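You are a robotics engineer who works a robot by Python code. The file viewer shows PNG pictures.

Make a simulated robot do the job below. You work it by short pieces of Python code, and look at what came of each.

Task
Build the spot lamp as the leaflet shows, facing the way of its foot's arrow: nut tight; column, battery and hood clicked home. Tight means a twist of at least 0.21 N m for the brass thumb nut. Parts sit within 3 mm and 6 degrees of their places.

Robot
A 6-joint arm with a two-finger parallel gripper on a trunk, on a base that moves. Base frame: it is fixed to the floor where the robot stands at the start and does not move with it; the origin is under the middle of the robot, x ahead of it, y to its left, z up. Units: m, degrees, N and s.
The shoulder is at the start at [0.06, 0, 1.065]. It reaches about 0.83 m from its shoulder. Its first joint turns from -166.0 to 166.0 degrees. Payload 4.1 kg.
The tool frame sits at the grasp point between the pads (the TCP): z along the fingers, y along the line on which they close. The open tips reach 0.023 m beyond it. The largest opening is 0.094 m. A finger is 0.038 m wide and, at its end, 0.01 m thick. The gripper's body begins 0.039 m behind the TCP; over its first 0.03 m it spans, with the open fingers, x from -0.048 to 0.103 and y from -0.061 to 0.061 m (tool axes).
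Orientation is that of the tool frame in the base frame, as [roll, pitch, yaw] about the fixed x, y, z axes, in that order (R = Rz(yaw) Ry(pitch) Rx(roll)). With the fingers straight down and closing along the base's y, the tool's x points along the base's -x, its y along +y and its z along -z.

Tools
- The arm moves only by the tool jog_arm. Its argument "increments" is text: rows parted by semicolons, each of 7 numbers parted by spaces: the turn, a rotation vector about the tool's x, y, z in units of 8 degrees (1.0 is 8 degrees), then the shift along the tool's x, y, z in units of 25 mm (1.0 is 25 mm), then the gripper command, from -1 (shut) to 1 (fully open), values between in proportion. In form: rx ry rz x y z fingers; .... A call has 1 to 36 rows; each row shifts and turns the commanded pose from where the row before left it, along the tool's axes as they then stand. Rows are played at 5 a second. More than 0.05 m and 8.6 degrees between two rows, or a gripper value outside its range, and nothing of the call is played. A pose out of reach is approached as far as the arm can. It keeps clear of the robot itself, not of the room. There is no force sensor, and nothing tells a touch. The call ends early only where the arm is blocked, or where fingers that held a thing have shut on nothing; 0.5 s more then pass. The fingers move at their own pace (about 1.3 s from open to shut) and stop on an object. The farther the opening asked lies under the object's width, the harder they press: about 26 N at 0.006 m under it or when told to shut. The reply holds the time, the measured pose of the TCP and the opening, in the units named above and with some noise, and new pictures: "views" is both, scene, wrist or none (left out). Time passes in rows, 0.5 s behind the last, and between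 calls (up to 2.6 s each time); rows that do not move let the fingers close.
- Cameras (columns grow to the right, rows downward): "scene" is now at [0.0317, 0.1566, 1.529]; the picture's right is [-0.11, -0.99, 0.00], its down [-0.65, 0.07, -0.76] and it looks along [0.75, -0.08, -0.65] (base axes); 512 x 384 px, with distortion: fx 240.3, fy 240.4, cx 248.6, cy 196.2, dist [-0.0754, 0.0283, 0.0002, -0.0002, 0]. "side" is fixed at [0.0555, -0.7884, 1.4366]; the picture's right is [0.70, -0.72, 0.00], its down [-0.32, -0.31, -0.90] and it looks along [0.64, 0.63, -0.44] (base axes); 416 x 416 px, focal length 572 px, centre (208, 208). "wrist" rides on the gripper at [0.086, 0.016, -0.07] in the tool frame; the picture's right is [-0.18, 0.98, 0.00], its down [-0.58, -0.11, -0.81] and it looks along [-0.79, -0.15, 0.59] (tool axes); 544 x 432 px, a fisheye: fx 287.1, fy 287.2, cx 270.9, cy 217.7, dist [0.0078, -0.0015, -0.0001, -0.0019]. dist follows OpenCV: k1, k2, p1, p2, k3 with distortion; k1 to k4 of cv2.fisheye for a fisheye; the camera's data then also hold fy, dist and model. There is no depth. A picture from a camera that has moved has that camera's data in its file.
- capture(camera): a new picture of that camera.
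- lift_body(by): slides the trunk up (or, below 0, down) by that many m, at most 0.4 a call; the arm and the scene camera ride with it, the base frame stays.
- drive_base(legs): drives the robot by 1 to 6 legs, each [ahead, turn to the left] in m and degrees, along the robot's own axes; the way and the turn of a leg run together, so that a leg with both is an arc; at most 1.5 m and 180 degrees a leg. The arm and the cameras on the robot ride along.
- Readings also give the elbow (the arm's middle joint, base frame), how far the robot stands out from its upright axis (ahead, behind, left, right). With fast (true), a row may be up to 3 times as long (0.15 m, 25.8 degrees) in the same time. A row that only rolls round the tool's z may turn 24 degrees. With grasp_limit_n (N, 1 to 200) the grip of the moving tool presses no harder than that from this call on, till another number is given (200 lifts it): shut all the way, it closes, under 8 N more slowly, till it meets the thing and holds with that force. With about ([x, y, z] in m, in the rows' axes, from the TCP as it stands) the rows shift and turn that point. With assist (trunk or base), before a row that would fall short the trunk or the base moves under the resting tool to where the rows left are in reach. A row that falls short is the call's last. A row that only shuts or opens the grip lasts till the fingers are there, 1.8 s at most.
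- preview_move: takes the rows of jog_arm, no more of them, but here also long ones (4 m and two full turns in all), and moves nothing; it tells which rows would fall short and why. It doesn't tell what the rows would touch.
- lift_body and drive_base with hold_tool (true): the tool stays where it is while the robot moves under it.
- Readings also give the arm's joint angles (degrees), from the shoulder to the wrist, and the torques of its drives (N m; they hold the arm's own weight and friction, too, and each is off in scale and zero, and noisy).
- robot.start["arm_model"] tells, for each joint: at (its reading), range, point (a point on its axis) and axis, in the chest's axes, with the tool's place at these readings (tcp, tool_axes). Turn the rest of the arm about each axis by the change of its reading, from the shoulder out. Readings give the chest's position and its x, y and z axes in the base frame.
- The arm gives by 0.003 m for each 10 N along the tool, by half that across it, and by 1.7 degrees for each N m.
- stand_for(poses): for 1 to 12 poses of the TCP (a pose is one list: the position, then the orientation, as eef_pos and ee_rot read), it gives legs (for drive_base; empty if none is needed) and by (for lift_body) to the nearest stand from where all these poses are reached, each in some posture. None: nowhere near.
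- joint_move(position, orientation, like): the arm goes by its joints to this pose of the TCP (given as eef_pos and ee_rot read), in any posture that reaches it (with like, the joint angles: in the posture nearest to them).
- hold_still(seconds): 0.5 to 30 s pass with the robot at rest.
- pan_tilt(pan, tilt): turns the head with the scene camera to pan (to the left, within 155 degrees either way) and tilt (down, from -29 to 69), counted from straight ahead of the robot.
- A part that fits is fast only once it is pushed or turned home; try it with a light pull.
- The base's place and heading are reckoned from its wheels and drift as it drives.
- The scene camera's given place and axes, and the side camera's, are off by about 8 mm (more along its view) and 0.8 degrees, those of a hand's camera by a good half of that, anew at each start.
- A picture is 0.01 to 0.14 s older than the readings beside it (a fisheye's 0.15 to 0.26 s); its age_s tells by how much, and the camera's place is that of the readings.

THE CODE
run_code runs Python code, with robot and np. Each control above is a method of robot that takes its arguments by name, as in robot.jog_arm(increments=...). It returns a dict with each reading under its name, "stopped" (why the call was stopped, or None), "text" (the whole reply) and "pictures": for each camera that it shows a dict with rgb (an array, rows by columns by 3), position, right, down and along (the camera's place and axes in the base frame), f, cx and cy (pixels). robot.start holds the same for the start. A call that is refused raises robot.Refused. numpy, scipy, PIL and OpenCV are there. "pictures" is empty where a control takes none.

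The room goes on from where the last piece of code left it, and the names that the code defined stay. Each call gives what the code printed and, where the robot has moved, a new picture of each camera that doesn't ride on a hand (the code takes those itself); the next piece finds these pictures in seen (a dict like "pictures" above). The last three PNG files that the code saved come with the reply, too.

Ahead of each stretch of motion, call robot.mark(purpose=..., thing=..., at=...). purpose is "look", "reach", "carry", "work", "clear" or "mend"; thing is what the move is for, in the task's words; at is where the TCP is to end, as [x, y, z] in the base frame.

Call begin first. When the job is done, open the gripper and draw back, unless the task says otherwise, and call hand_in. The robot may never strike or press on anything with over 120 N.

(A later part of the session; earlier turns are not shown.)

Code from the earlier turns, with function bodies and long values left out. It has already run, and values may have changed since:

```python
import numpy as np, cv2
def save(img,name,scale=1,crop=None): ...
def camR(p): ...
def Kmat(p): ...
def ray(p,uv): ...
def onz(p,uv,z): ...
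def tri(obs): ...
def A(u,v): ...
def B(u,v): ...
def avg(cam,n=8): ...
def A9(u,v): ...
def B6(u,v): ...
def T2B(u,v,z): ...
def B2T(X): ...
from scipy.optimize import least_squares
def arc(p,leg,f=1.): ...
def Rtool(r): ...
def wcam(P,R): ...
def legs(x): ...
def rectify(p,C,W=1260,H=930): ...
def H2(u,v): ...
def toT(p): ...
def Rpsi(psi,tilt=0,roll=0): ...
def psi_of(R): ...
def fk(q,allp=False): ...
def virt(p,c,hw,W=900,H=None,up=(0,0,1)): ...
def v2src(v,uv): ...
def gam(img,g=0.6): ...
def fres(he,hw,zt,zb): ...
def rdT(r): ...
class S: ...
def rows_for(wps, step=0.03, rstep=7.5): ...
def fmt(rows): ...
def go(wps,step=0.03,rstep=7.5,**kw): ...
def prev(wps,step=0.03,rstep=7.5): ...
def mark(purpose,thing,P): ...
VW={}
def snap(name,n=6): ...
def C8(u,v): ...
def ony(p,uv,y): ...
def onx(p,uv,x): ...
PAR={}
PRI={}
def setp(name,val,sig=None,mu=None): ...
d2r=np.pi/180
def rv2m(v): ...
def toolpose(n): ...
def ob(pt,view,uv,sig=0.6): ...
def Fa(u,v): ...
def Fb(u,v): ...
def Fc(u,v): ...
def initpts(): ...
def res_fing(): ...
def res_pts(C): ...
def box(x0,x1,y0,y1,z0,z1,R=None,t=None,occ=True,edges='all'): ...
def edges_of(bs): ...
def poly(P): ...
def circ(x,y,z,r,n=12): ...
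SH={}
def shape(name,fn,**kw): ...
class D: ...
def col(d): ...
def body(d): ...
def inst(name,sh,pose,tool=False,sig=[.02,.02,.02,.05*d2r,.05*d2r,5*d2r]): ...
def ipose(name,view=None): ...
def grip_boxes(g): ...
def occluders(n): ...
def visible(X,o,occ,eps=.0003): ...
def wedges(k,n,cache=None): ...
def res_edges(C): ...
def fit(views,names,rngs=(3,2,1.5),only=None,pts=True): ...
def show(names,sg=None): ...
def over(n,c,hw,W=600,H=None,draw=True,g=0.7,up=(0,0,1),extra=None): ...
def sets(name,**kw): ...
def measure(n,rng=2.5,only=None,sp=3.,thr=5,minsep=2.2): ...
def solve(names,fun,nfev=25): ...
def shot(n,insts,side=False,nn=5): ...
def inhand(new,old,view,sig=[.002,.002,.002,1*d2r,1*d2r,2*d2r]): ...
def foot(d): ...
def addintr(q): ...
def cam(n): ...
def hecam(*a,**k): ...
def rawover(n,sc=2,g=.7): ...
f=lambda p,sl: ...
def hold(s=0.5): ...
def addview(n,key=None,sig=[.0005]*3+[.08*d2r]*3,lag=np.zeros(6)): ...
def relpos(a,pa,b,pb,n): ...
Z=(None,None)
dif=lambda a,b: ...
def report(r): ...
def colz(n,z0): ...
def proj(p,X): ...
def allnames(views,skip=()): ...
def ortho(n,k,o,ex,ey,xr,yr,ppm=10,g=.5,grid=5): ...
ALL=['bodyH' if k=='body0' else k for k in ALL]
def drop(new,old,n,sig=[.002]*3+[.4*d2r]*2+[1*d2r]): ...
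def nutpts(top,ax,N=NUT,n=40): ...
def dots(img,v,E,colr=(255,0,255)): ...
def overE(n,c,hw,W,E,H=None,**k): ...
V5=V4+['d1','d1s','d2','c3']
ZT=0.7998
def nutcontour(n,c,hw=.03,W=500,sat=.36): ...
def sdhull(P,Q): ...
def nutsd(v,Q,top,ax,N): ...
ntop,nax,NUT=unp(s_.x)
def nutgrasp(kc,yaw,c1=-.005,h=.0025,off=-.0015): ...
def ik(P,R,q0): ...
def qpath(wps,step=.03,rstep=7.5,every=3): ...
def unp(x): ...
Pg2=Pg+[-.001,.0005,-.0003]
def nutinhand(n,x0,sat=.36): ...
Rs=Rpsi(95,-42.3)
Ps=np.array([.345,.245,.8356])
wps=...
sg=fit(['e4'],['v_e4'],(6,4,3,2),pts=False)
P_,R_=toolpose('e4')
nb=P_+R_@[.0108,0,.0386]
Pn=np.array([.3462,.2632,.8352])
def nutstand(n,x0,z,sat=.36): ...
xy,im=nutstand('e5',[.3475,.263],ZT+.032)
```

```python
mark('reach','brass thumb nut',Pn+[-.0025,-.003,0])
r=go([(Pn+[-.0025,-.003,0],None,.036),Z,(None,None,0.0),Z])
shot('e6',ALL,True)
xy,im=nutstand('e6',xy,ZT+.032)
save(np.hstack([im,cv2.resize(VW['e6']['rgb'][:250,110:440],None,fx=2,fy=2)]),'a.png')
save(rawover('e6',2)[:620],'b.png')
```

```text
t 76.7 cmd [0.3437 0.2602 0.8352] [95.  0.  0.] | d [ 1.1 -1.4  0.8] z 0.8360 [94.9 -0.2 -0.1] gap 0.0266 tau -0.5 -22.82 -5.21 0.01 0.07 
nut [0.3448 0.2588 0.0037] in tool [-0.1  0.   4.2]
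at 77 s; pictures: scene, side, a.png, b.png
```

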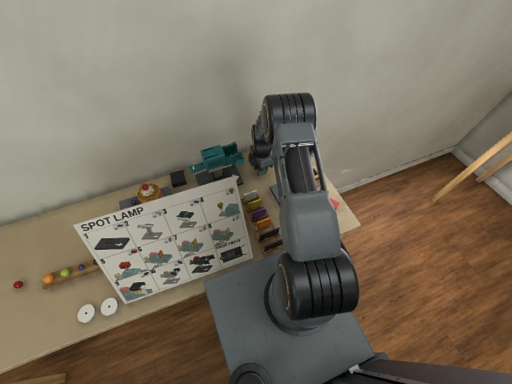

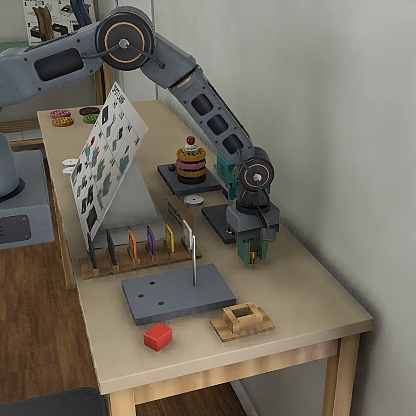

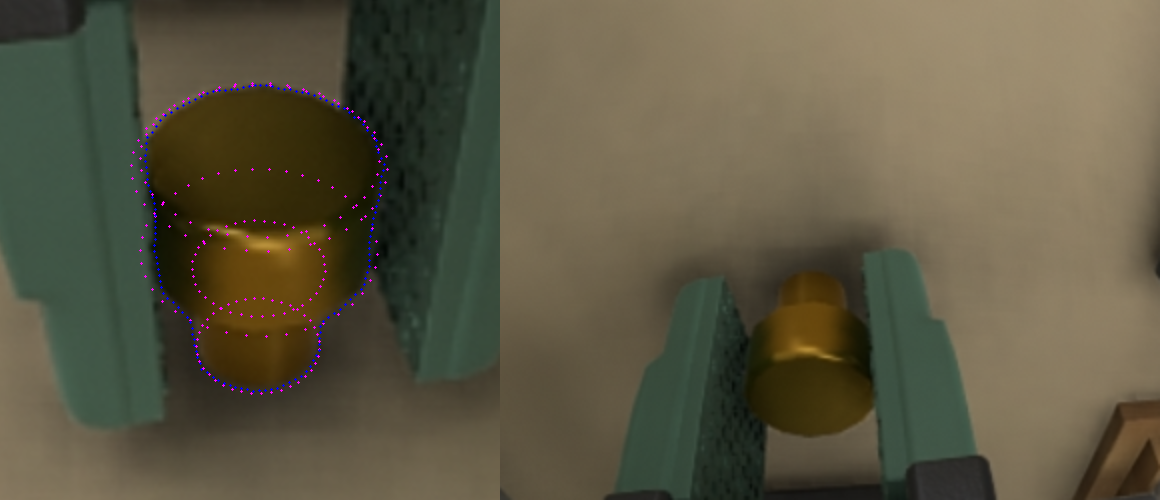

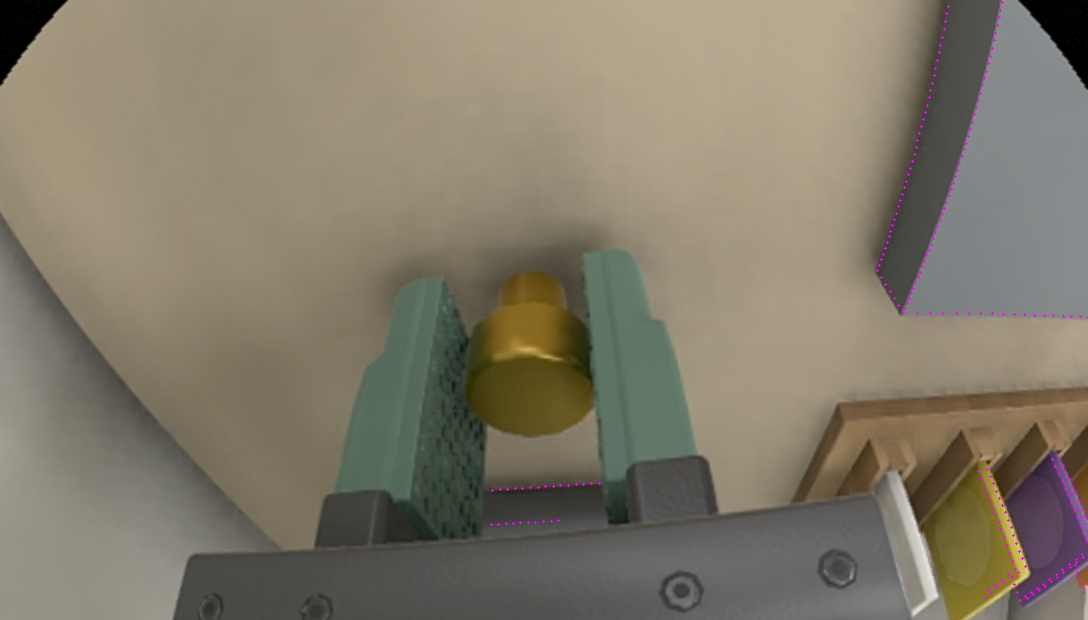

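```python
STUD=np.array([.3664,.5108,.930])
mark('carry','brass thumb nut',[.3664,.5108,.96])
X,Y=.3654,.5118
wps=[(S.P+[0,0,.02],None,None,.02),([.345,.265,.95],None),([.348,.30,1.02],Rpsi(108)),([.353,.38,1.035],Rpsi(132)),([.361,.47,1.033],Rpsi(160)),([X,Y-.004,1.01],Rpsi(168),None,.025),([X,Y,.973],None,None,.014),Z,Z]
_=qpath(wps,every=6); prev(wps)
r=go(wps)
shot('f1',ALL,True); VW['f1s']['inst']=['body']
P_,R_=toolpose('f1'); nb=P_+R_@[0,0,.0362]; print(nb)
save(rawover('f1',2)[:620],'a.png')
save(overE('f1',STUD,.022,700,np.concatenate(nutpts(nb+[0,0,.032],[0,0,-1])[3:]),extra=[STUD,STUD-[0,0,.013],nb]),'b.png')
```

```text
0 [0.344 0.26  0.855] [  14.   60.   83.    0.   37. -109.] 
6 [0.347 0.288 0.997] [  11.   42.   88.    0.   50. -115.] 
12 [0.355 0.402 1.034] [  -2.   38.   88.    0.   54. -137.] 
18 [0.365 0.509 0.998] [ -13.   46.   81.    0.   53. -155.] 
22 [0.365 0.512 0.973] [ -14.   48.   81.    0.   51. -155.] 
23 every row is in reach
t 81.4 cmd [0.3654 0.5118 0.973 ] [168.  -0.  -0.] | d [ 0.3 -1.9  1.6] z 0.9746 [167.7   0.1   0. ] gap 0.0266 tau -0.77 -23.0 -6.45 0.04 0.03 
[0.3657 0.5099 0.9384]
at 81 s; pictures: scene, side, a.png, b.png
```

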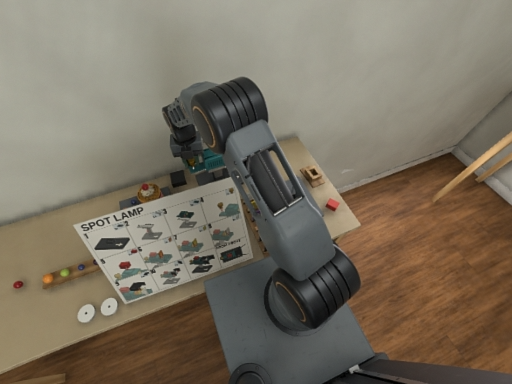

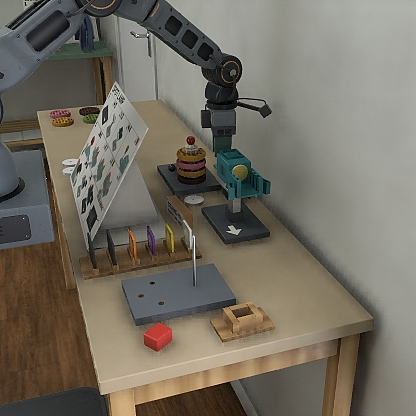

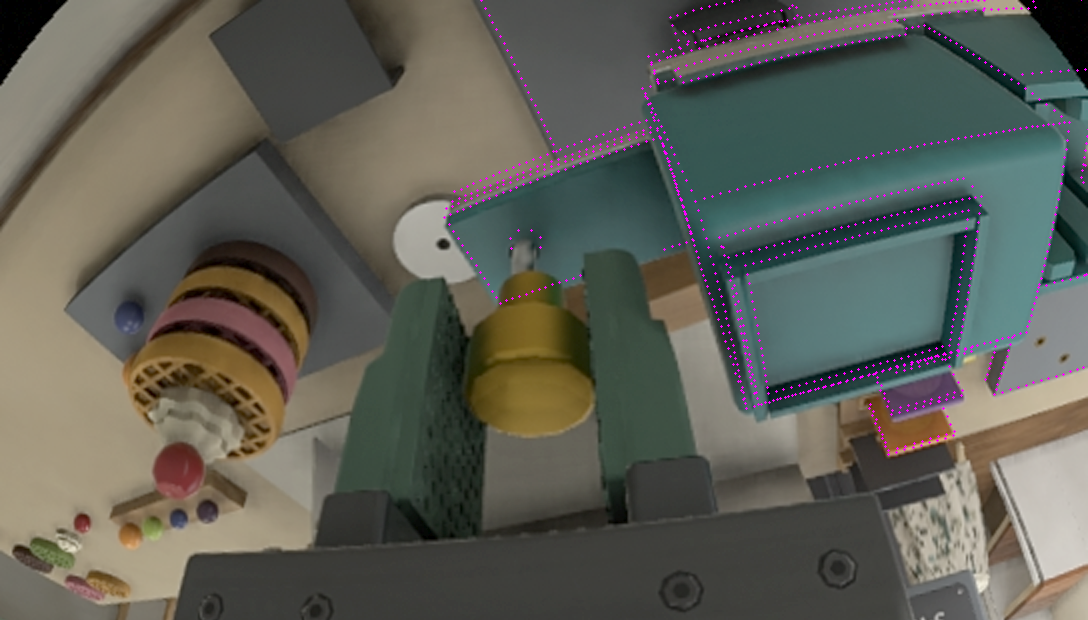

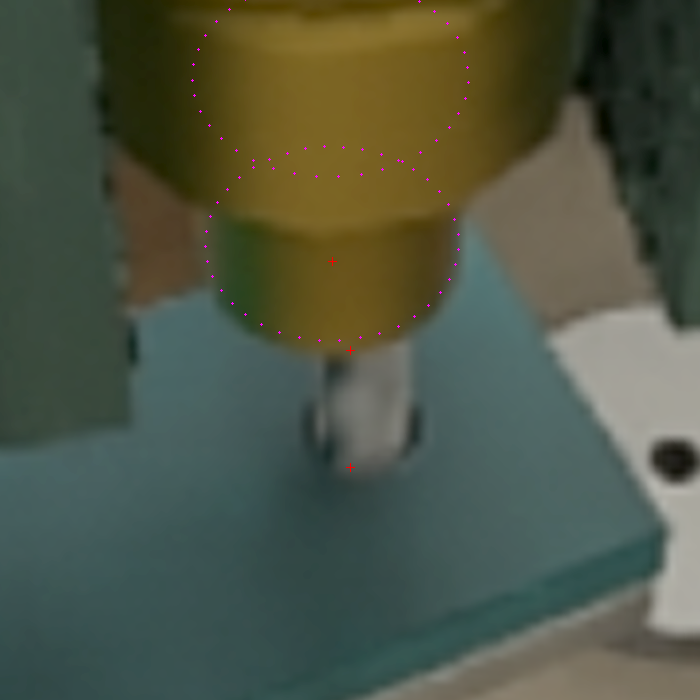

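```python
def body(d):
    B_=[box(-.038,.038,-.028,.028,0,d.hh,edges='none'),box(d.xt,-.038,-d.tw,d.tw,0,d.tt,edges=[0,2,3,4,7]),circ(d.xs,0,d.tt,d.sr,12),box(.038,d.xf,-d.wo,d.wo,0,d.ft,edges=[1]),
        box(d.bx-d.bl,d.bx+d.bl,-d.bw,d.bw,d.hh,d.hh+d.bh,edges='none')]
    for s in (1,-1):
        B_.append(box(.038,d.xf,s*d.wi,s*d.wo,0,d.wh,edges=[1,2,6,10] if s>0 else [1,0,5,8]))
        B_.append(box(-d.dl,d.dl,-d.dw,d.dw,0,d.dh,R=rv2m([0,0,s*d.da*1000*d2r]),t=np.array([d.dx,s*d.dy,0])))
    return B_
SH['body']=body; sets('body',hh=54)
PRI['v_f1'][1][:]=[.0015]*3+[.15*d2r]*3; PAR['v_f1'][0]+=.002
for n in ('d1','f1'): ob('disc',n,H2(443,244)) if n=='f1' else None
sg=fit(['f1'],['v_f1'],(5,3,2),pts=False); show(['v_f1'],sg)
V6=V5+['e6','f1']; VW['e6']['inst']=['gp','yellow0','purple0']
names=allnames(V6); sg=fit(V6,names,(3,2,1.5))
show(['he','fing','c_side','v_d1','v_e6','v_f1','i_col','i_foot','i_body0','i_body','s_body','s_col'],sg)
save(rawover('f1',3)[:700,600:1630],'a.png')
```

```text
n 149 rms 1.02
v_f1 [ 1.9 -2.  -0.5] [-0.5  -0.33 -0.39] +-[0.1 0.1 0.2]
n 5324 rms 0.54
he [-1.5  0.7  2. ] [-0.7  -0.1  -0.36] +-[0.3 0.1 0.4]
fing [ 18.8  23.  -27.9]
c_side [ 0.3 -0.4 -8.5] [0.13 0.65 0.18] +-[1.3 1.1 1.2]
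v_d1 [ 1.  -1.6  0.7] [ 0.05 -0.01  0.21] +-[0.3 0.3 0.3]
v_e6 [ 0.9 -1.8  0.7] [ 0.1   0.1  -0.19] +-[0.3 0.4 0.4]
v_f1 [ 2.  -2.1 -0.7] [-0.4  -0.16 -0.41] +-[0.4 0.4 0.4]
i_col [368.3 426.3 911.3] [ -0.31   0.2  -89.09] +-[0.3 0.4 0.5]
i_foot [367.  426.7 815.8] [ -0.04  -0.04 -89.22] +-[0.3 0.4 0.5]
i_body0 [390.  162.6 799.3] [  0.     0.09 -89.21] +-[0.2 1.1 0.5]
i_body [367.5 433.  912.4] [  0.1    0.1  -89.12] +-[0.3 1.1 0.5]
s_body hx=37.0 hw=27.5 hh=54.0 xt=-93.5 tw=15.9 tt=4.1 xs=-78.4 sr=3.8 xf=95.8 wo=30.2 wi=26.0 ft=3.9 wh=38.9 bx=-13.0 bl=23.0 bw=18.8 bh=6.0 bt=2.5 dl=13.2 dw=5.5 dh=26.9 da=15.2 dx=85.2 dy=38.3
s_col xr=-39.8 xf=49.8 w=32.0 t=5.1 r0=-35.3 r1=19.5 ri=28.3 rh=8.7 xt=-99.6 tw=15.9 px=14.5 py=9.8 L=94.6 xs=-84.3 sh=17.0
at 81 s; pictures: a.png
```

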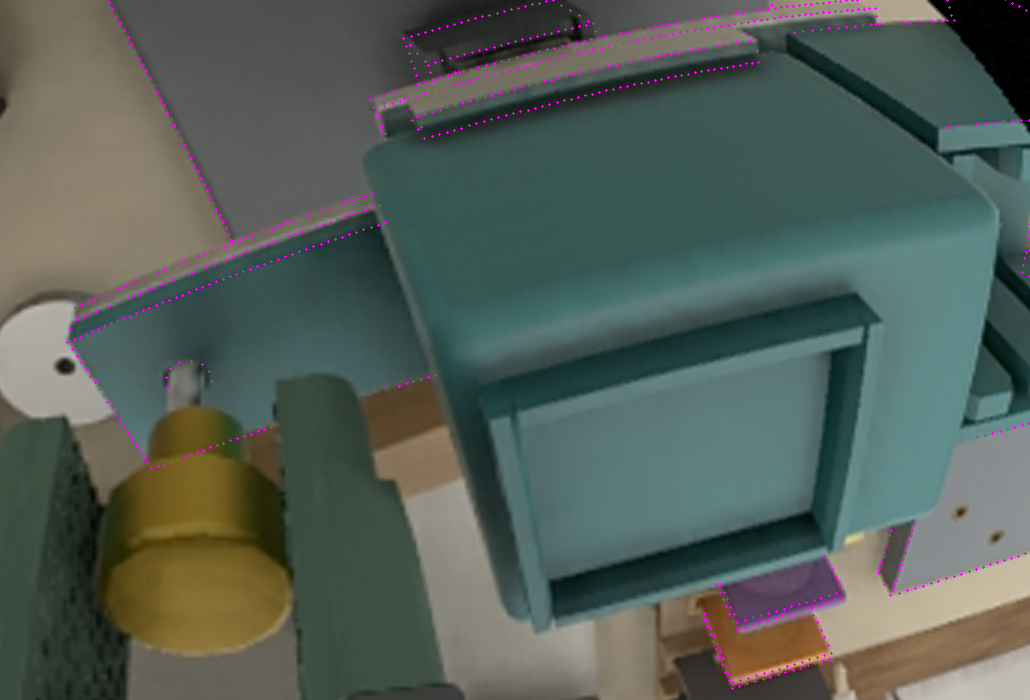

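```python
X,Y=.3639,.5138
r=go([([X,Y,.9695],None),Z,Z])
shot('f2',ALL,True); VW['f2s']['inst']=['body']
PRI['v_f2'][1][:]=[.0015]*3+[.15*d2r]*3; PAR['v_f2']=PAR['v_f1'].copy()
sg=fit(['f2'],['v_f2'],(4,3,2),pts=False); show(['v_f2'],sg)
P_,R_=toolpose('f2'); nb=P_+R_@[0.0003,0,.0366]; Rb,tb=ipose('body'); hb=tb+Rb@[D('body').xs,0,.0041]; print(nb,hb)
save(overE('f2',STUD,.022,700,np.concatenate(nutpts(nb+[0,0,.032],[0,0,-1])[2:]),extra=[hb,hb+[0,0,.013],nb]),'b.png')
```

```text
t 82.3 cmd [0.3639 0.5138 0.9695] [168.  -0.  -0.] | d [ 1.2 -0.1 -0.4] z 0.9691 [167.7   0.1   0. ] gap 0.0266 tau -0.71 -22.81 -6.79 0.12 0.04 
n 152 rms 0.75
v_f2 [ 2.2 -2.3 -1.6] [-0.35 -0.23 -0.36] +-[0.1 0.1 0.2]
[0.3665 0.5112 0.9313] [0.3663 0.5114 0.9167]
at 82 s; pictures: scene, side, b.png
```

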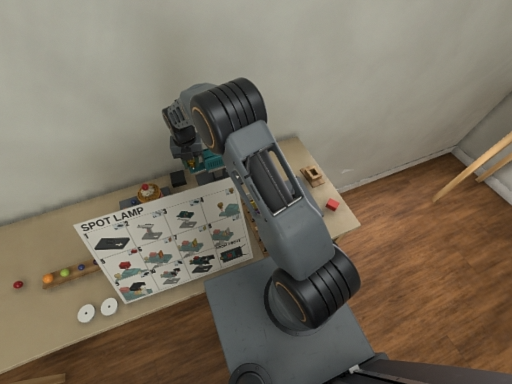

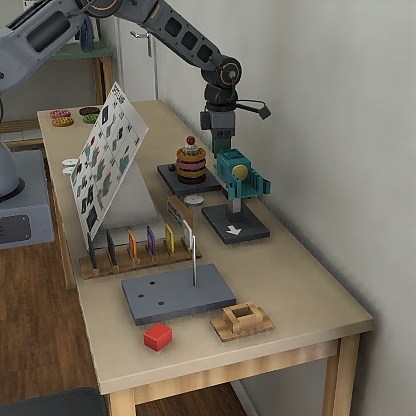

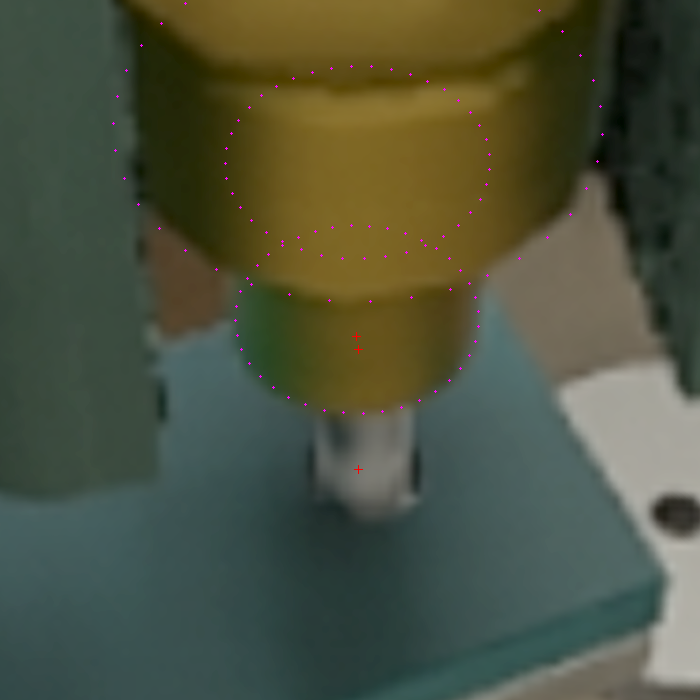

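```python
Y+=.0006
def chk(n,base='f2',insts=None):
    shot(n,insts or ALL); PRI['v_'+n][1][:]=[.002]*3+[.2*d2r]*3
    PAR['v_'+n]=PAR['v_'+n]+PAR['v_'+base]-PRI['v_'+base][0]
    sg=fit([n],['v_'+n],(6,4,3,2),pts=False); P_,R_=toolpose(n); print(n,'true',P_,psi_of(R_).round(1)); return P_,R_
r=go([([X,Y,.9645],None,None,.002),Z,Z]); P_,R_=chk('f3')
nb=P_+R_@[0.0003,0,.0366]; print(nb)
save(overE('f3',STUD,.022,500,np.concatenate(nutpts(nb+[0,0,.032],[0,0,-1])[2:]),extra=[hb,hb+[0,0,.013],nb]),'b.png')
```

```text
t 83.3 cmd [0.3639 0.5144 0.9645] [168.  -0.  -0.] | d [ 1.6 -0.6  3.4] z 0.9679 [167.7   0.1  -0.1] gap 0.0266 tau -1.74 -19.84 -6.11 -0.37 0.06 
n 142 rms 0.71
f3 true [0.3655 0.5123 0.9665] [167.6   0.4  -0.4]
[0.366  0.5119 0.9299]
at 83 s; pictures: scene, side, b.png
```

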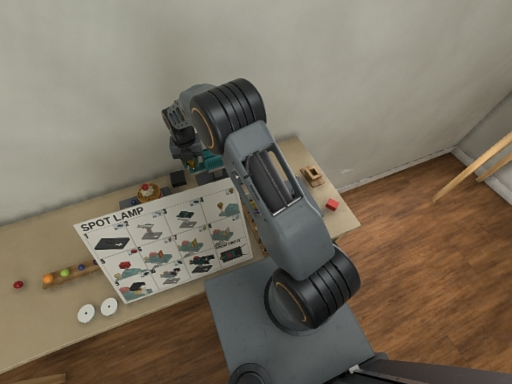

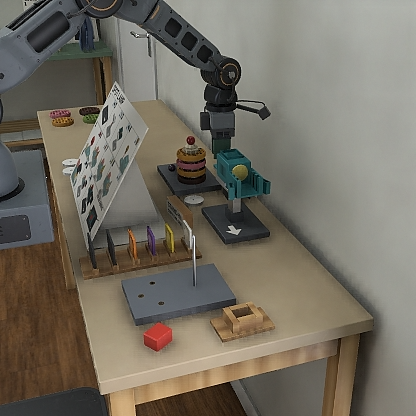

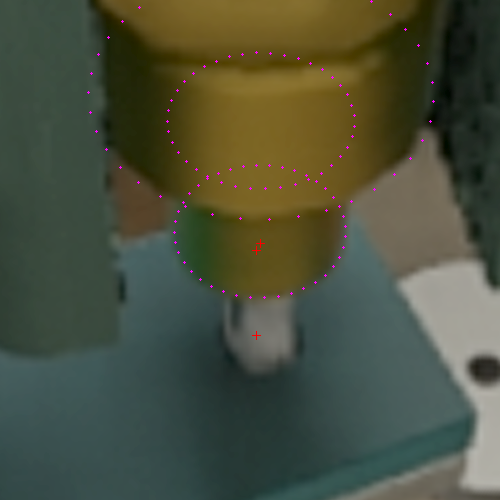

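```python
mark('work','brass thumb nut',[.3664,.5114,.953])
r=go([([X,Y,.9640],Rpsi(70)),Z,Z],rstep=14); P_,R_=chk('f4','f3')
nb=P_+R_@[0.0003,0,.0366]; print(nb)
save(np.hstack([overE('f4',STUD,.022,500,np.concatenate(nutpts(nb+[0,0,.032],[0,0,-1])[2:]),extra=[hb,hb+[0,0,.013],nb]),rawover('f4',2)[:500,200:900]]),'b.png')
```

```text
t 85.2 cmd [0.3639 0.5144 0.964 ] [70.  0. -0.] | d [1.3 0.7 4.6] z 0.9686 [69.8 -0.1  0.2] gap 0.0266 tau -1.47 -18.17 -4.37 0.24 0.07 
n 43 rms 0.77
f4 true [0.3643 0.5128 0.9673] [70.  -0.1  0.4]
[0.3644 0.5124 0.9307]
at 85 s; pictures: scene, side, b.png
```

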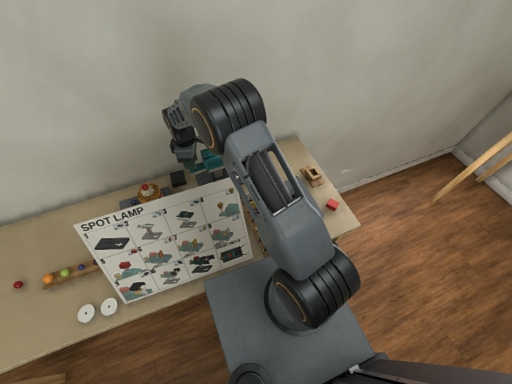

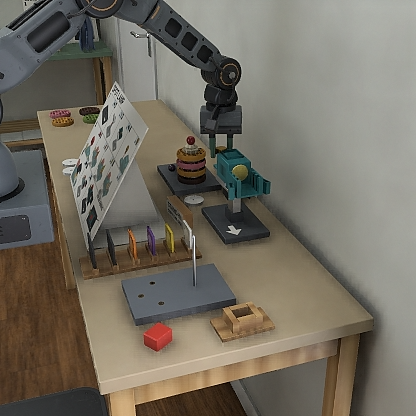

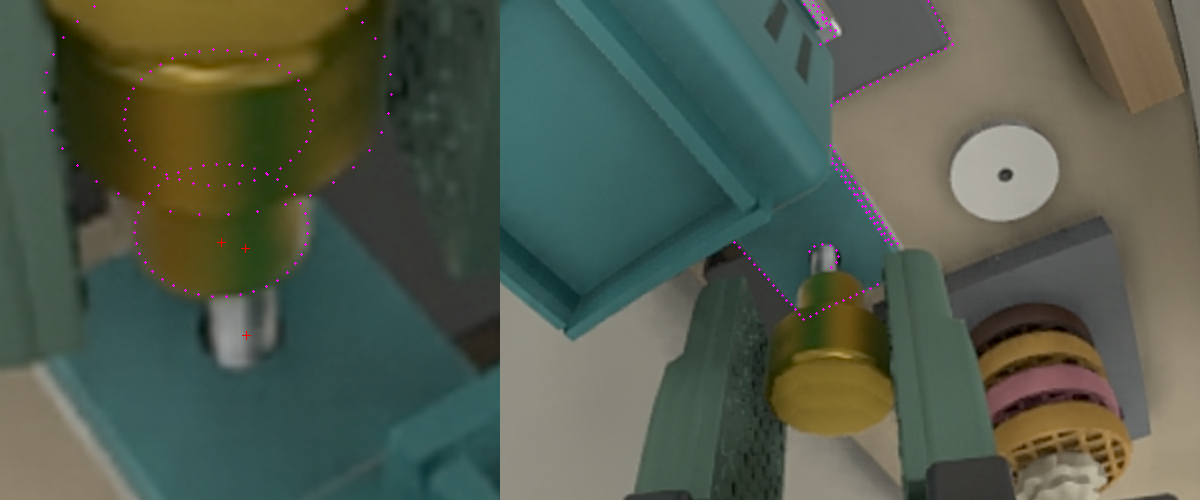

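```python
X+=.0019; Y-=.0008
r=go([([X-.001,Y+.0004,.9685],None),([X,Y,.9685],None),Z,([X,Y,.9625],None,None,.002),Z,Z]); P_,R_=chk('f5','f4')
nb=P_+R_@[0.0003,0,.0366]; print(nb)
save(overE('f5',STUD,.022,500,np.concatenate(nutpts(nb+[0,0,.032],[0,0,-1])[2:]),extra=[hb,hb+[0,0,.013],nb]),'b.png')
```

```text
t 86.9 cmd [0.3658 0.5136 0.9625] [70.  0. -0.] | d [1.8 0.3 4.3] z 0.9668 [69.8 -0.2  0.1] gap 0.0266 tau -0.34 -17.12 -4.33 -0.27 -0.03 
n 48 rms 0.63
f5 true [0.3656 0.5119 0.9669] [69.8 -0.1  0.2]
[0.3657 0.5116 0.9303]
at 87 s; pictures: scene, side, b.png
```

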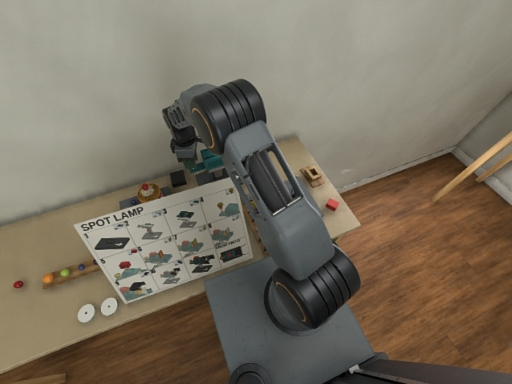

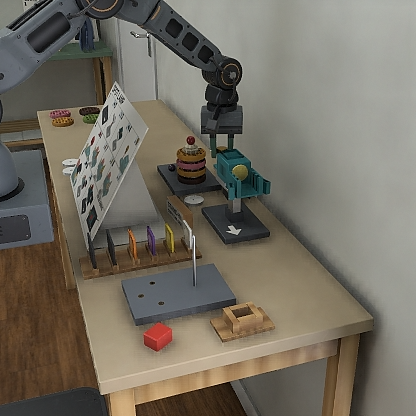

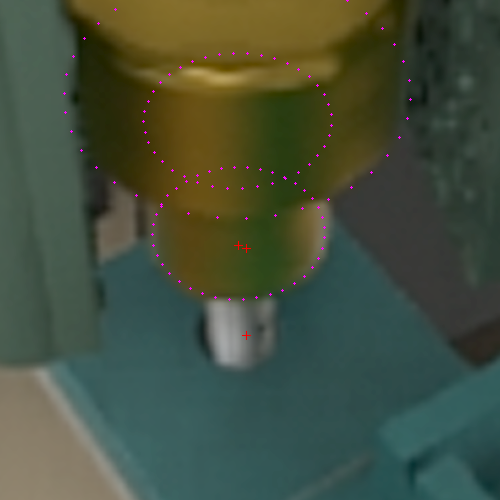

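```python
r=go([([X,Y,.9625],Rpsi(-28)),Z,Z],rstep=14); P_,R_=chk('f6','f5')
nb=P_+R_@[0.0003,0,.0366]; print(nb)
save(np.hstack([overE('f6',STUD,.022,500,np.concatenate(nutpts(nb+[0,0,.032],[0,0,-1])[2:]),extra=[hb,hb+[0,0,.013],nb]),rawover('f6',2)[:500,200:900]]),'b.png')
```

```text
t 88.8 cmd [0.3658 0.5136 0.9625] [-28.   0.   0.] | d [ 2.5 -0.9  5.6] z 0.9681 [-27.8  -0.1   0.2] gap 0.0266 tau -1.73 -17.86 -4.17 0.05 0.13 
n 309 rms 0.81
f6 true [0.3663 0.5113 0.9666] [-26.8  -0.4   0. ]
[0.3663 0.5113 0.93  ]
at 89 s; pictures: scene, side, b.png
```

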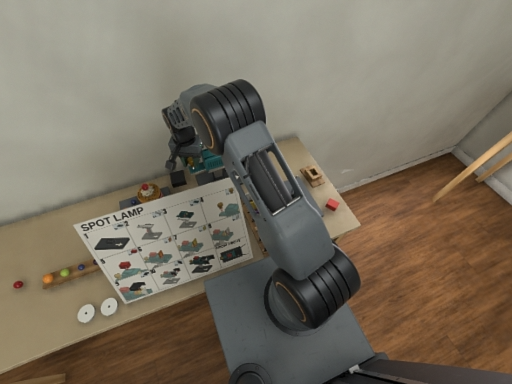

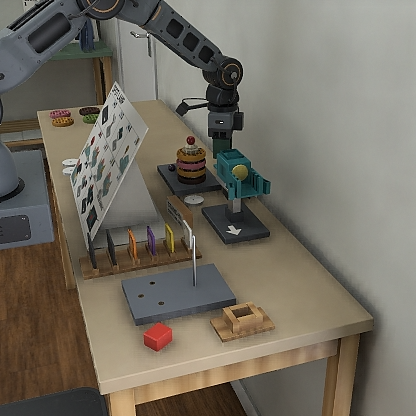

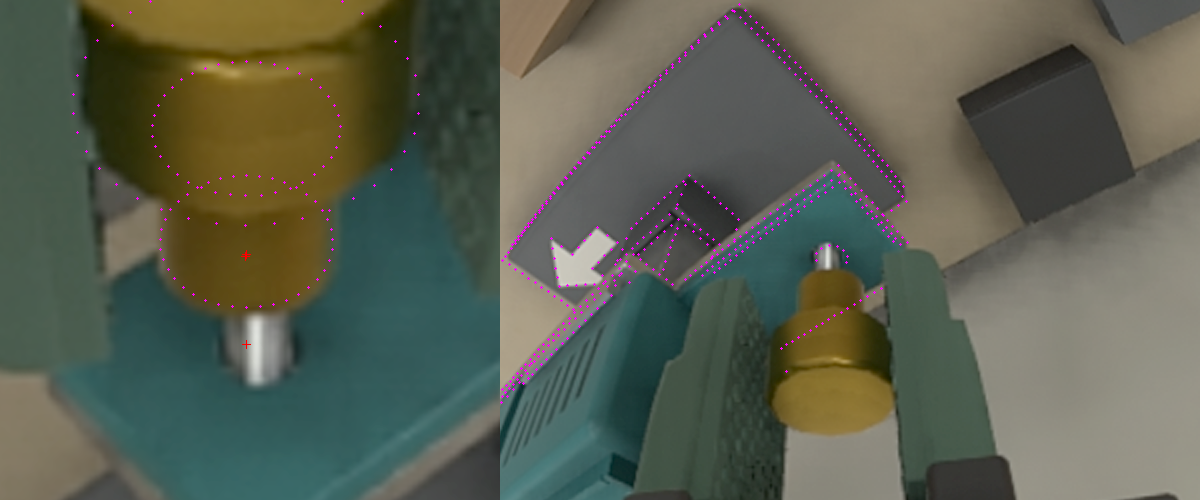

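```python
sn=avg('side',8)
dd=np.clip(128+3*(sn['rgb'].astype(float)-VW['f2s']['rgb']),0,255).astype(np.uint8)
cr=lambda n:cv2.resize(gam(VW[n]['rgb'][112:226,225:305][::-1,::-1]),None,fx=5,fy=5,interpolation=cv2.INTER_CUBIC)
save(np.hstack([cr('e6'),cr('f5'),cr('f6')]),'a.png')
save(np.hstack([cv2.resize(dd[140:255,180:295],None,fx=4,fy=4),cv2.resize(VW['e1s']['rgb'][345:368,119:142],None,fx=20,fy=20,interpolation=cv2.INTER_NEAREST)]),'b.png')
```

```text
at 89 s; pictures: a.png, b.png
```

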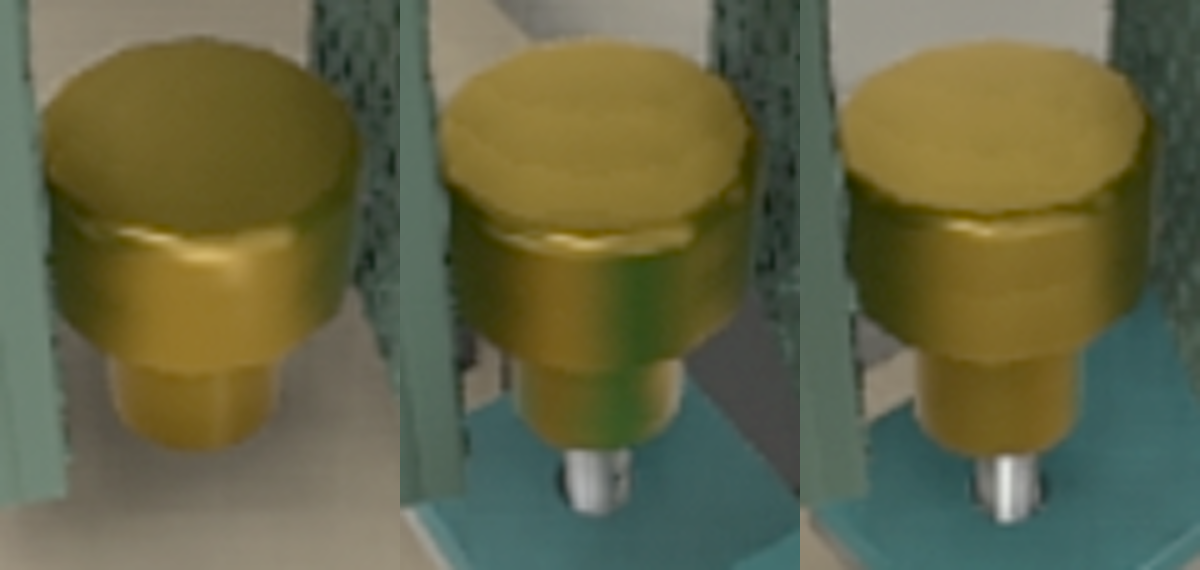

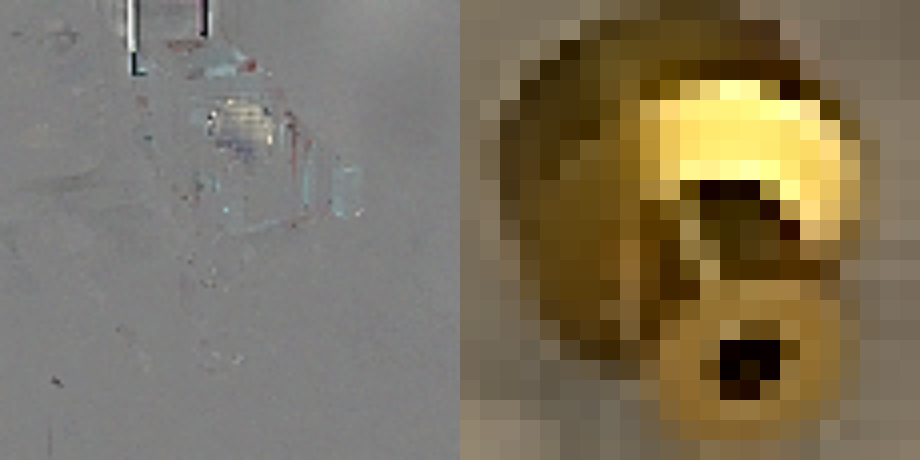

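```python
for n in ('f3','f4','f5','f6'):
    addview(n,sig=[.002]*3+[.1*d2r]*3); PAR['v_'+n][:3]+=[-.0005,-.0015,-.001]
    sg=fit([n],['v_'+n],(6,4,3,2),only=['body'],pts=False); sg=fit([n],['v_'+n],(2,1.5),pts=False); P_,R_=toolpose(n); print(n,P_,psi_of(R_).round(2),((P_-rdT(VW[n]['r'])[0])*1000).round(1))
save(np.hstack([ortho(n,'body',[0,0,4.1],[1,0,0],[0,1,0],(-100,-60),(-22,22),10,g=.7) for n in ('f3','f5','f6')]),'a.png')
save(np.hstack([ortho(n,k,[0,0,54],[1,0,0],[0,1,0],(-42,18),(-27,27),7,g=.5) for n,k in (('d1','body'),('f1','body'),('c2','body0'))]),'b.png')
save(rawover('f6',2)[:560],'c.png')
```

```text
n 43 rms 0.89
n 139 rms 0.72
f3 [0.3655 0.5121 0.9667] [167.59   0.25  -0.3 ] [ 0.1 -1.7 -1.2]
n 22 rms 0.87
n 39 rms 0.7
f4 [0.3645 0.5126 0.9675] [69.89 -0.03  0.16] [-0.7 -2.6 -1.1]
n 28 rms 0.73
n 45 rms 0.53
f5 [0.3658 0.5119 0.9668] [69.87 -0.1   0.11] [-1.8 -1.9 -0. ]
n 89 rms 0.85
n 305 rms 0.73
f6 [0.3687 0.5112 0.9665] [-27.58  -0.15   0.23] [ 0.4 -1.4 -1.6]
at 89 s; pictures: a.png, b.png, c.png
```

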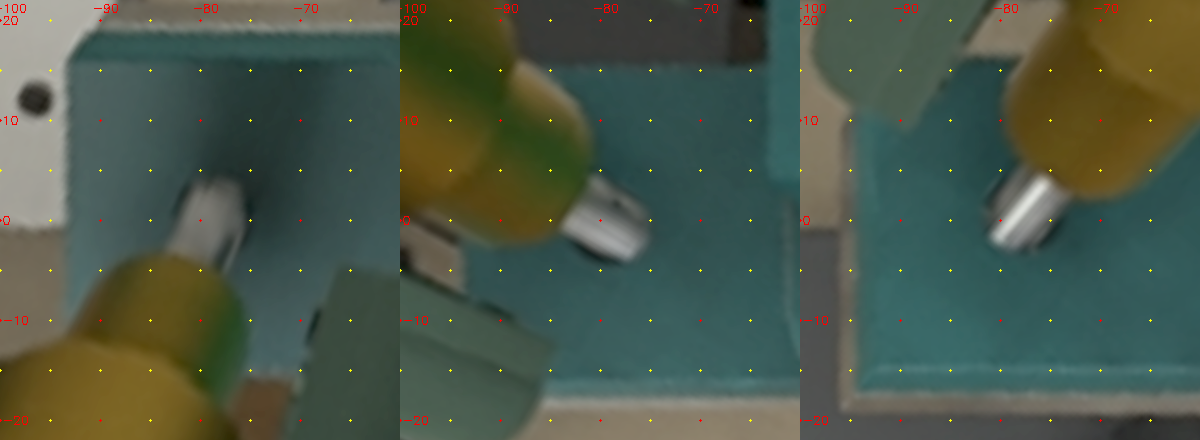

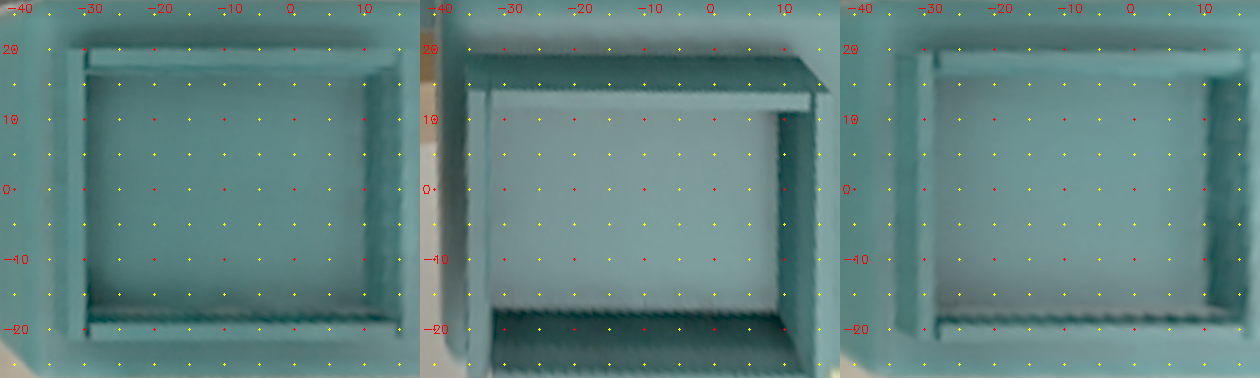

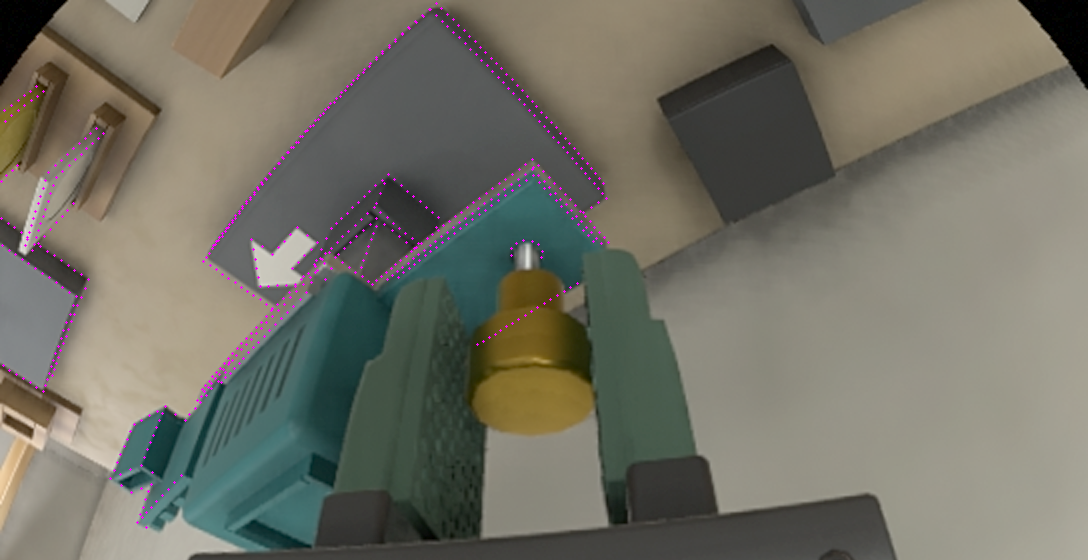

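```python
NUT.update(R=.014,r=.008,H=.032,k=.014,c=.0035)
mark('mend','brass thumb nut',[.3664,.5114,.96])
X-=.0017; Y+=.0007
r=go([([X+.0012,Y-.0005,.9685],None),([X,Y,.9685],None),Z,Z])
def nutview(n):
    shot(n,ALL); addview(n,sig=[.002]*3+[.1*d2r]*3); PAR['v_'+n][:3]+=[.0003,-.0015,-.001]
    fit([n],['v_'+n],(6,4,3,2),only=['body'],pts=False); fit([n],['v_'+n],(2,1.5),pts=False); P_,R_=toolpose(n); print(n,P_,psi_of(R_).round(2))
    Rb,tb=ipose('body'); hb=tb+Rb@[-.0786,0,.0041]; a=np.arange(48)*np.pi/24; ring=lambda r,h:hb+np.stack([r*np.cos(a),r*np.sin(a),h+0*a],1)
    h=P_[2]-.0372-hb[2]; print('nut bottom above tail',round(h*1000,1))
    return overE(n,hb+[0,0,.011],.018,600,np.concatenate([ring(.003,0),ring(.008,h)]))
save(nutview('f7'),'a.png')
```

```text
t 90.0 cmd [0.3641 0.5143 0.9685] [-28.   0.   0.] | d [ 1.1 -1.9  0.4] z 0.9689 [-27.8   0.1   0.2] gap 0.0266 tau -0.45 -23.04 -6.5 0.02 0.01 
n 85 rms 0.56
n 274 rms 0.69
f7 [0.3653 0.5127 0.9678] [-27.9    0.19   0.22]
nut bottom above tail 13.9
at 90 s; pictures: scene, side, a.png
```

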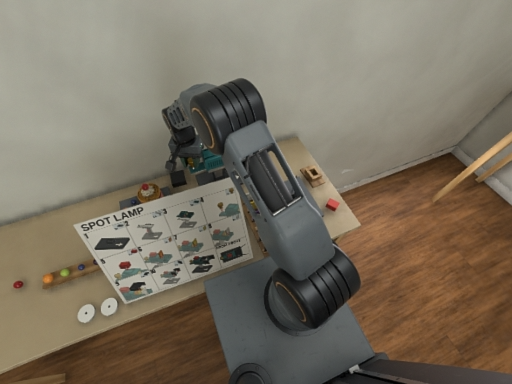

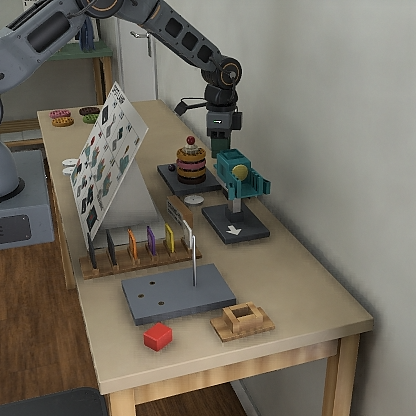

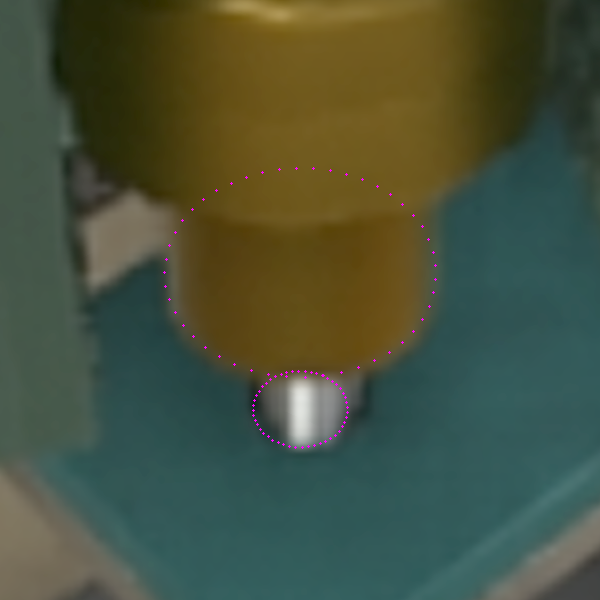

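```python
X-=.0002; Y-=.0003
mark('work','brass thumb nut',[.3664,.5114,.953])
r=go([([X,Y,.9625],None,None,.002),Z,Z])
save(nutview('f8'),'a.png')
```

```text
t 91.3 cmd [0.3639 0.514  0.9625] [-28.   0.   0.] | d [1.8 0.1 5.7] z 0.9682 [-28.   -0.4  -0.1] gap 0.0266 tau -1.51 -17.58 -4.06 0.21 0.05 
n 86 rms 0.62
n 274 rms 0.68
f8 [0.3652 0.5126 0.9669] [-27.99  -0.29  -0.01]
nut bottom above tail 13.0
at 91 s; pictures: scene, side, a.png
```

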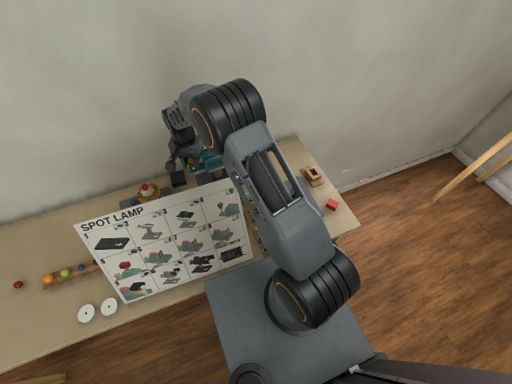

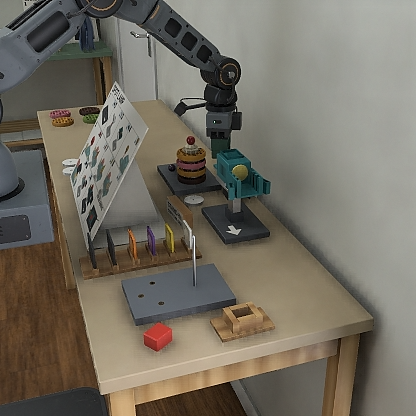

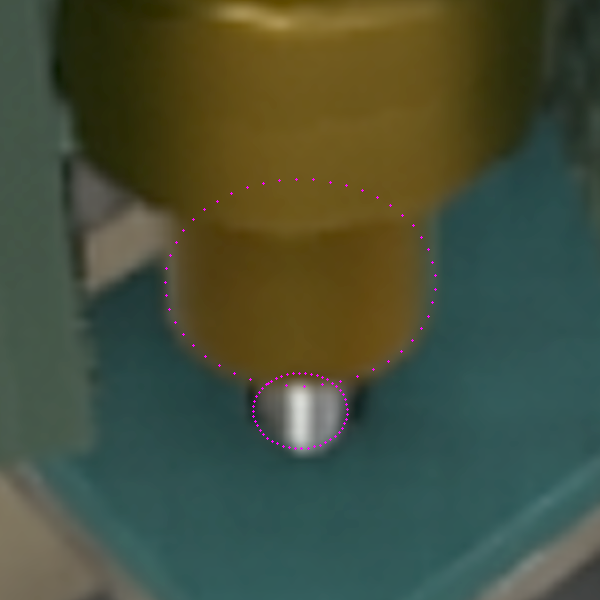

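```python
CN=np.array([.3652,.5133])
def turnw(p0,p1,z0,z1,e=.0015,gap=None,dstep=14):
    n=int(np.ceil(abs(p1-p0)/dstep)); out=[]
    for i in range(1,n+1):
        p=p0+(p1-p0)*i/n; out.append(([CN[0]-e*np.cos(p*d2r),CN[1]-e*np.sin(p*d2r),z0+(z1-z0)*i/n],Rpsi(p),gap))
    return out
try:
    r=go(turnw(-28,-150,.9625,.9625,dstep=8.4)+[Z,Z],rstep=24)
    save(nutview('f9'),'a.png')
except robot.Refused as e: print(e)
```

```text
t 94.8 cmd [0.3665 0.5141 0.9625] [-150.    0.   -0.] | d [ 0.4 -0.3  0.5] z 0.9630 [-149.9   -0.3   -0.2] gap 0.0266 tau -2.1 -23.4 -7.21 -0.12 0.03 
n 104 rms 0.54
n 232 rms 0.73
f9 [0.3684 0.5118 0.9616] [-149.96   -0.23   -0.15]
nut bottom above tail 7.8
at 95 s; pictures: scene, side, a.png
```

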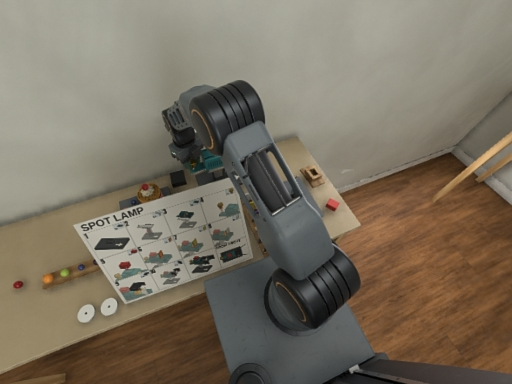

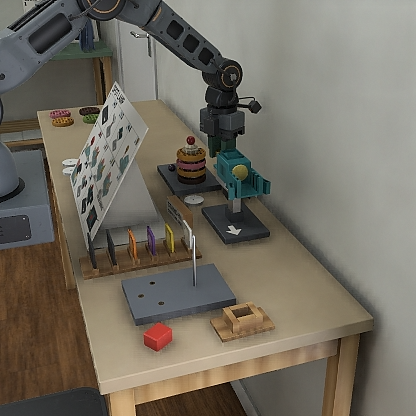

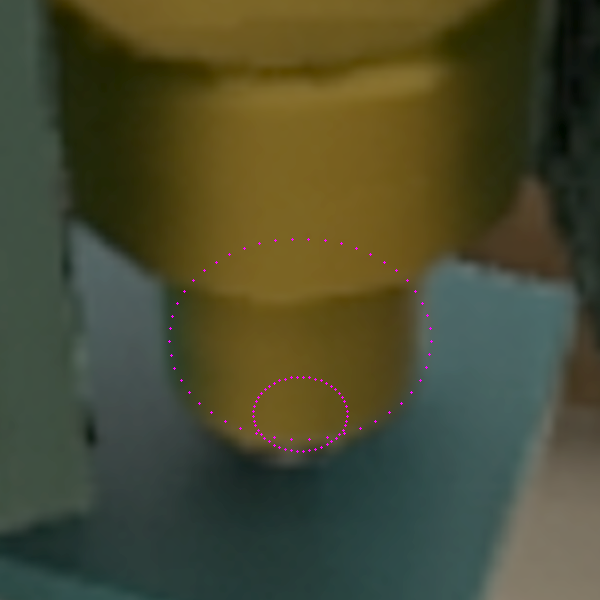

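```python
r=go([(S.P+[0,0,-.0035],None,None,.002),Z,Z])
save(nutview('f10'),'a.png')
```

```text
t 95.7 cmd [0.3665 0.5141 0.959 ] [-150.    0.   -0.] | d [1.6 0.1 1.2] z 0.9602 [-149.8   -0.2   -0.3] gap 0.0266 tau -1.48 -21.37 -5.38 0.19 0.05 
n 98 rms 0.46
n 194 rms 0.7
f10 [0.3683 0.5099 0.9573] [-150.06   -0.05   -0.42]
nut bottom above tail 3.4
at 96 s; pictures: scene, side, a.png
```

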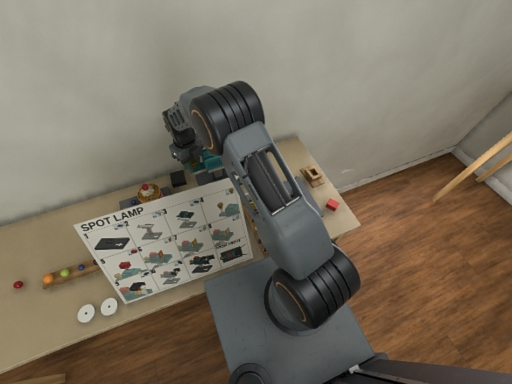

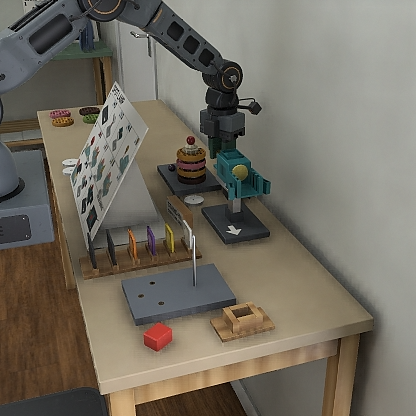

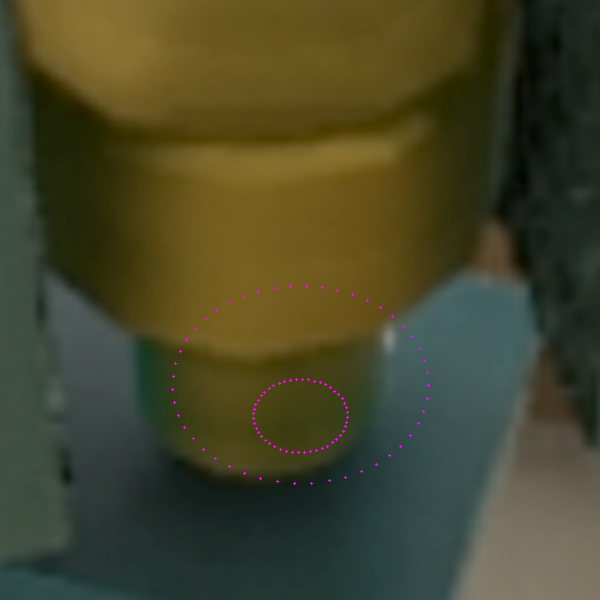

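```python
CN=np.array([.3650,.5134])
r=go([(None,None,.036),([*CN,.9575],None),(None,Rpsi(-40)),(None,Rpsi(70)),(None,Rpsi(179.9)),Z,Z],rstep=22.1)
print(r['joint angles'])
def nutview(n,hs=None):
    shot(n,ALL); addview(n,sig=[.001]*3+[.1*d2r]*3,lag=np.array([.0003,-.0015,-.001,0,0,0]))
    fit([n],['v_'+n],(4,3,2,1.5),pts=False); P_,R_=toolpose(n); print(n,P_,psi_of(R_).round(2))
    Rb,tb=ipose('body'); hb=tb+Rb@[-.0786,0,.0041]; a=np.arange(48)*np.pi/24; ring=lambda r,h:hb+np.stack([r*np.cos(a),r*np.sin(a),h+0*a],1)
    return overE(n,hb+[0,0,.016],.025,600,np.concatenate([ring(.008,0),ring(.008,.005),ring(.013,.032)]))
save(nutview('f11'),'a.png')
```

```text
t 100.1 cmd [0.365  0.5134 0.9575] [179.9   0.    0. ] | d [ 0.4 -0.7  1.3] z 0.9588 [-179.7   -0.1   -0.1] gap 0.0354 tau -0.61 -21.93 -6.16 0.01 0.06 
[-13.8, 50.2, 0.0, 80.3, -0.1, 49.7, -166.7]
n 165 rms 0.86
f11 [0.3667 0.5122 0.9574] [179.78   0.04  -0.44]
at 100 s; pictures: scene, side, a.png
```

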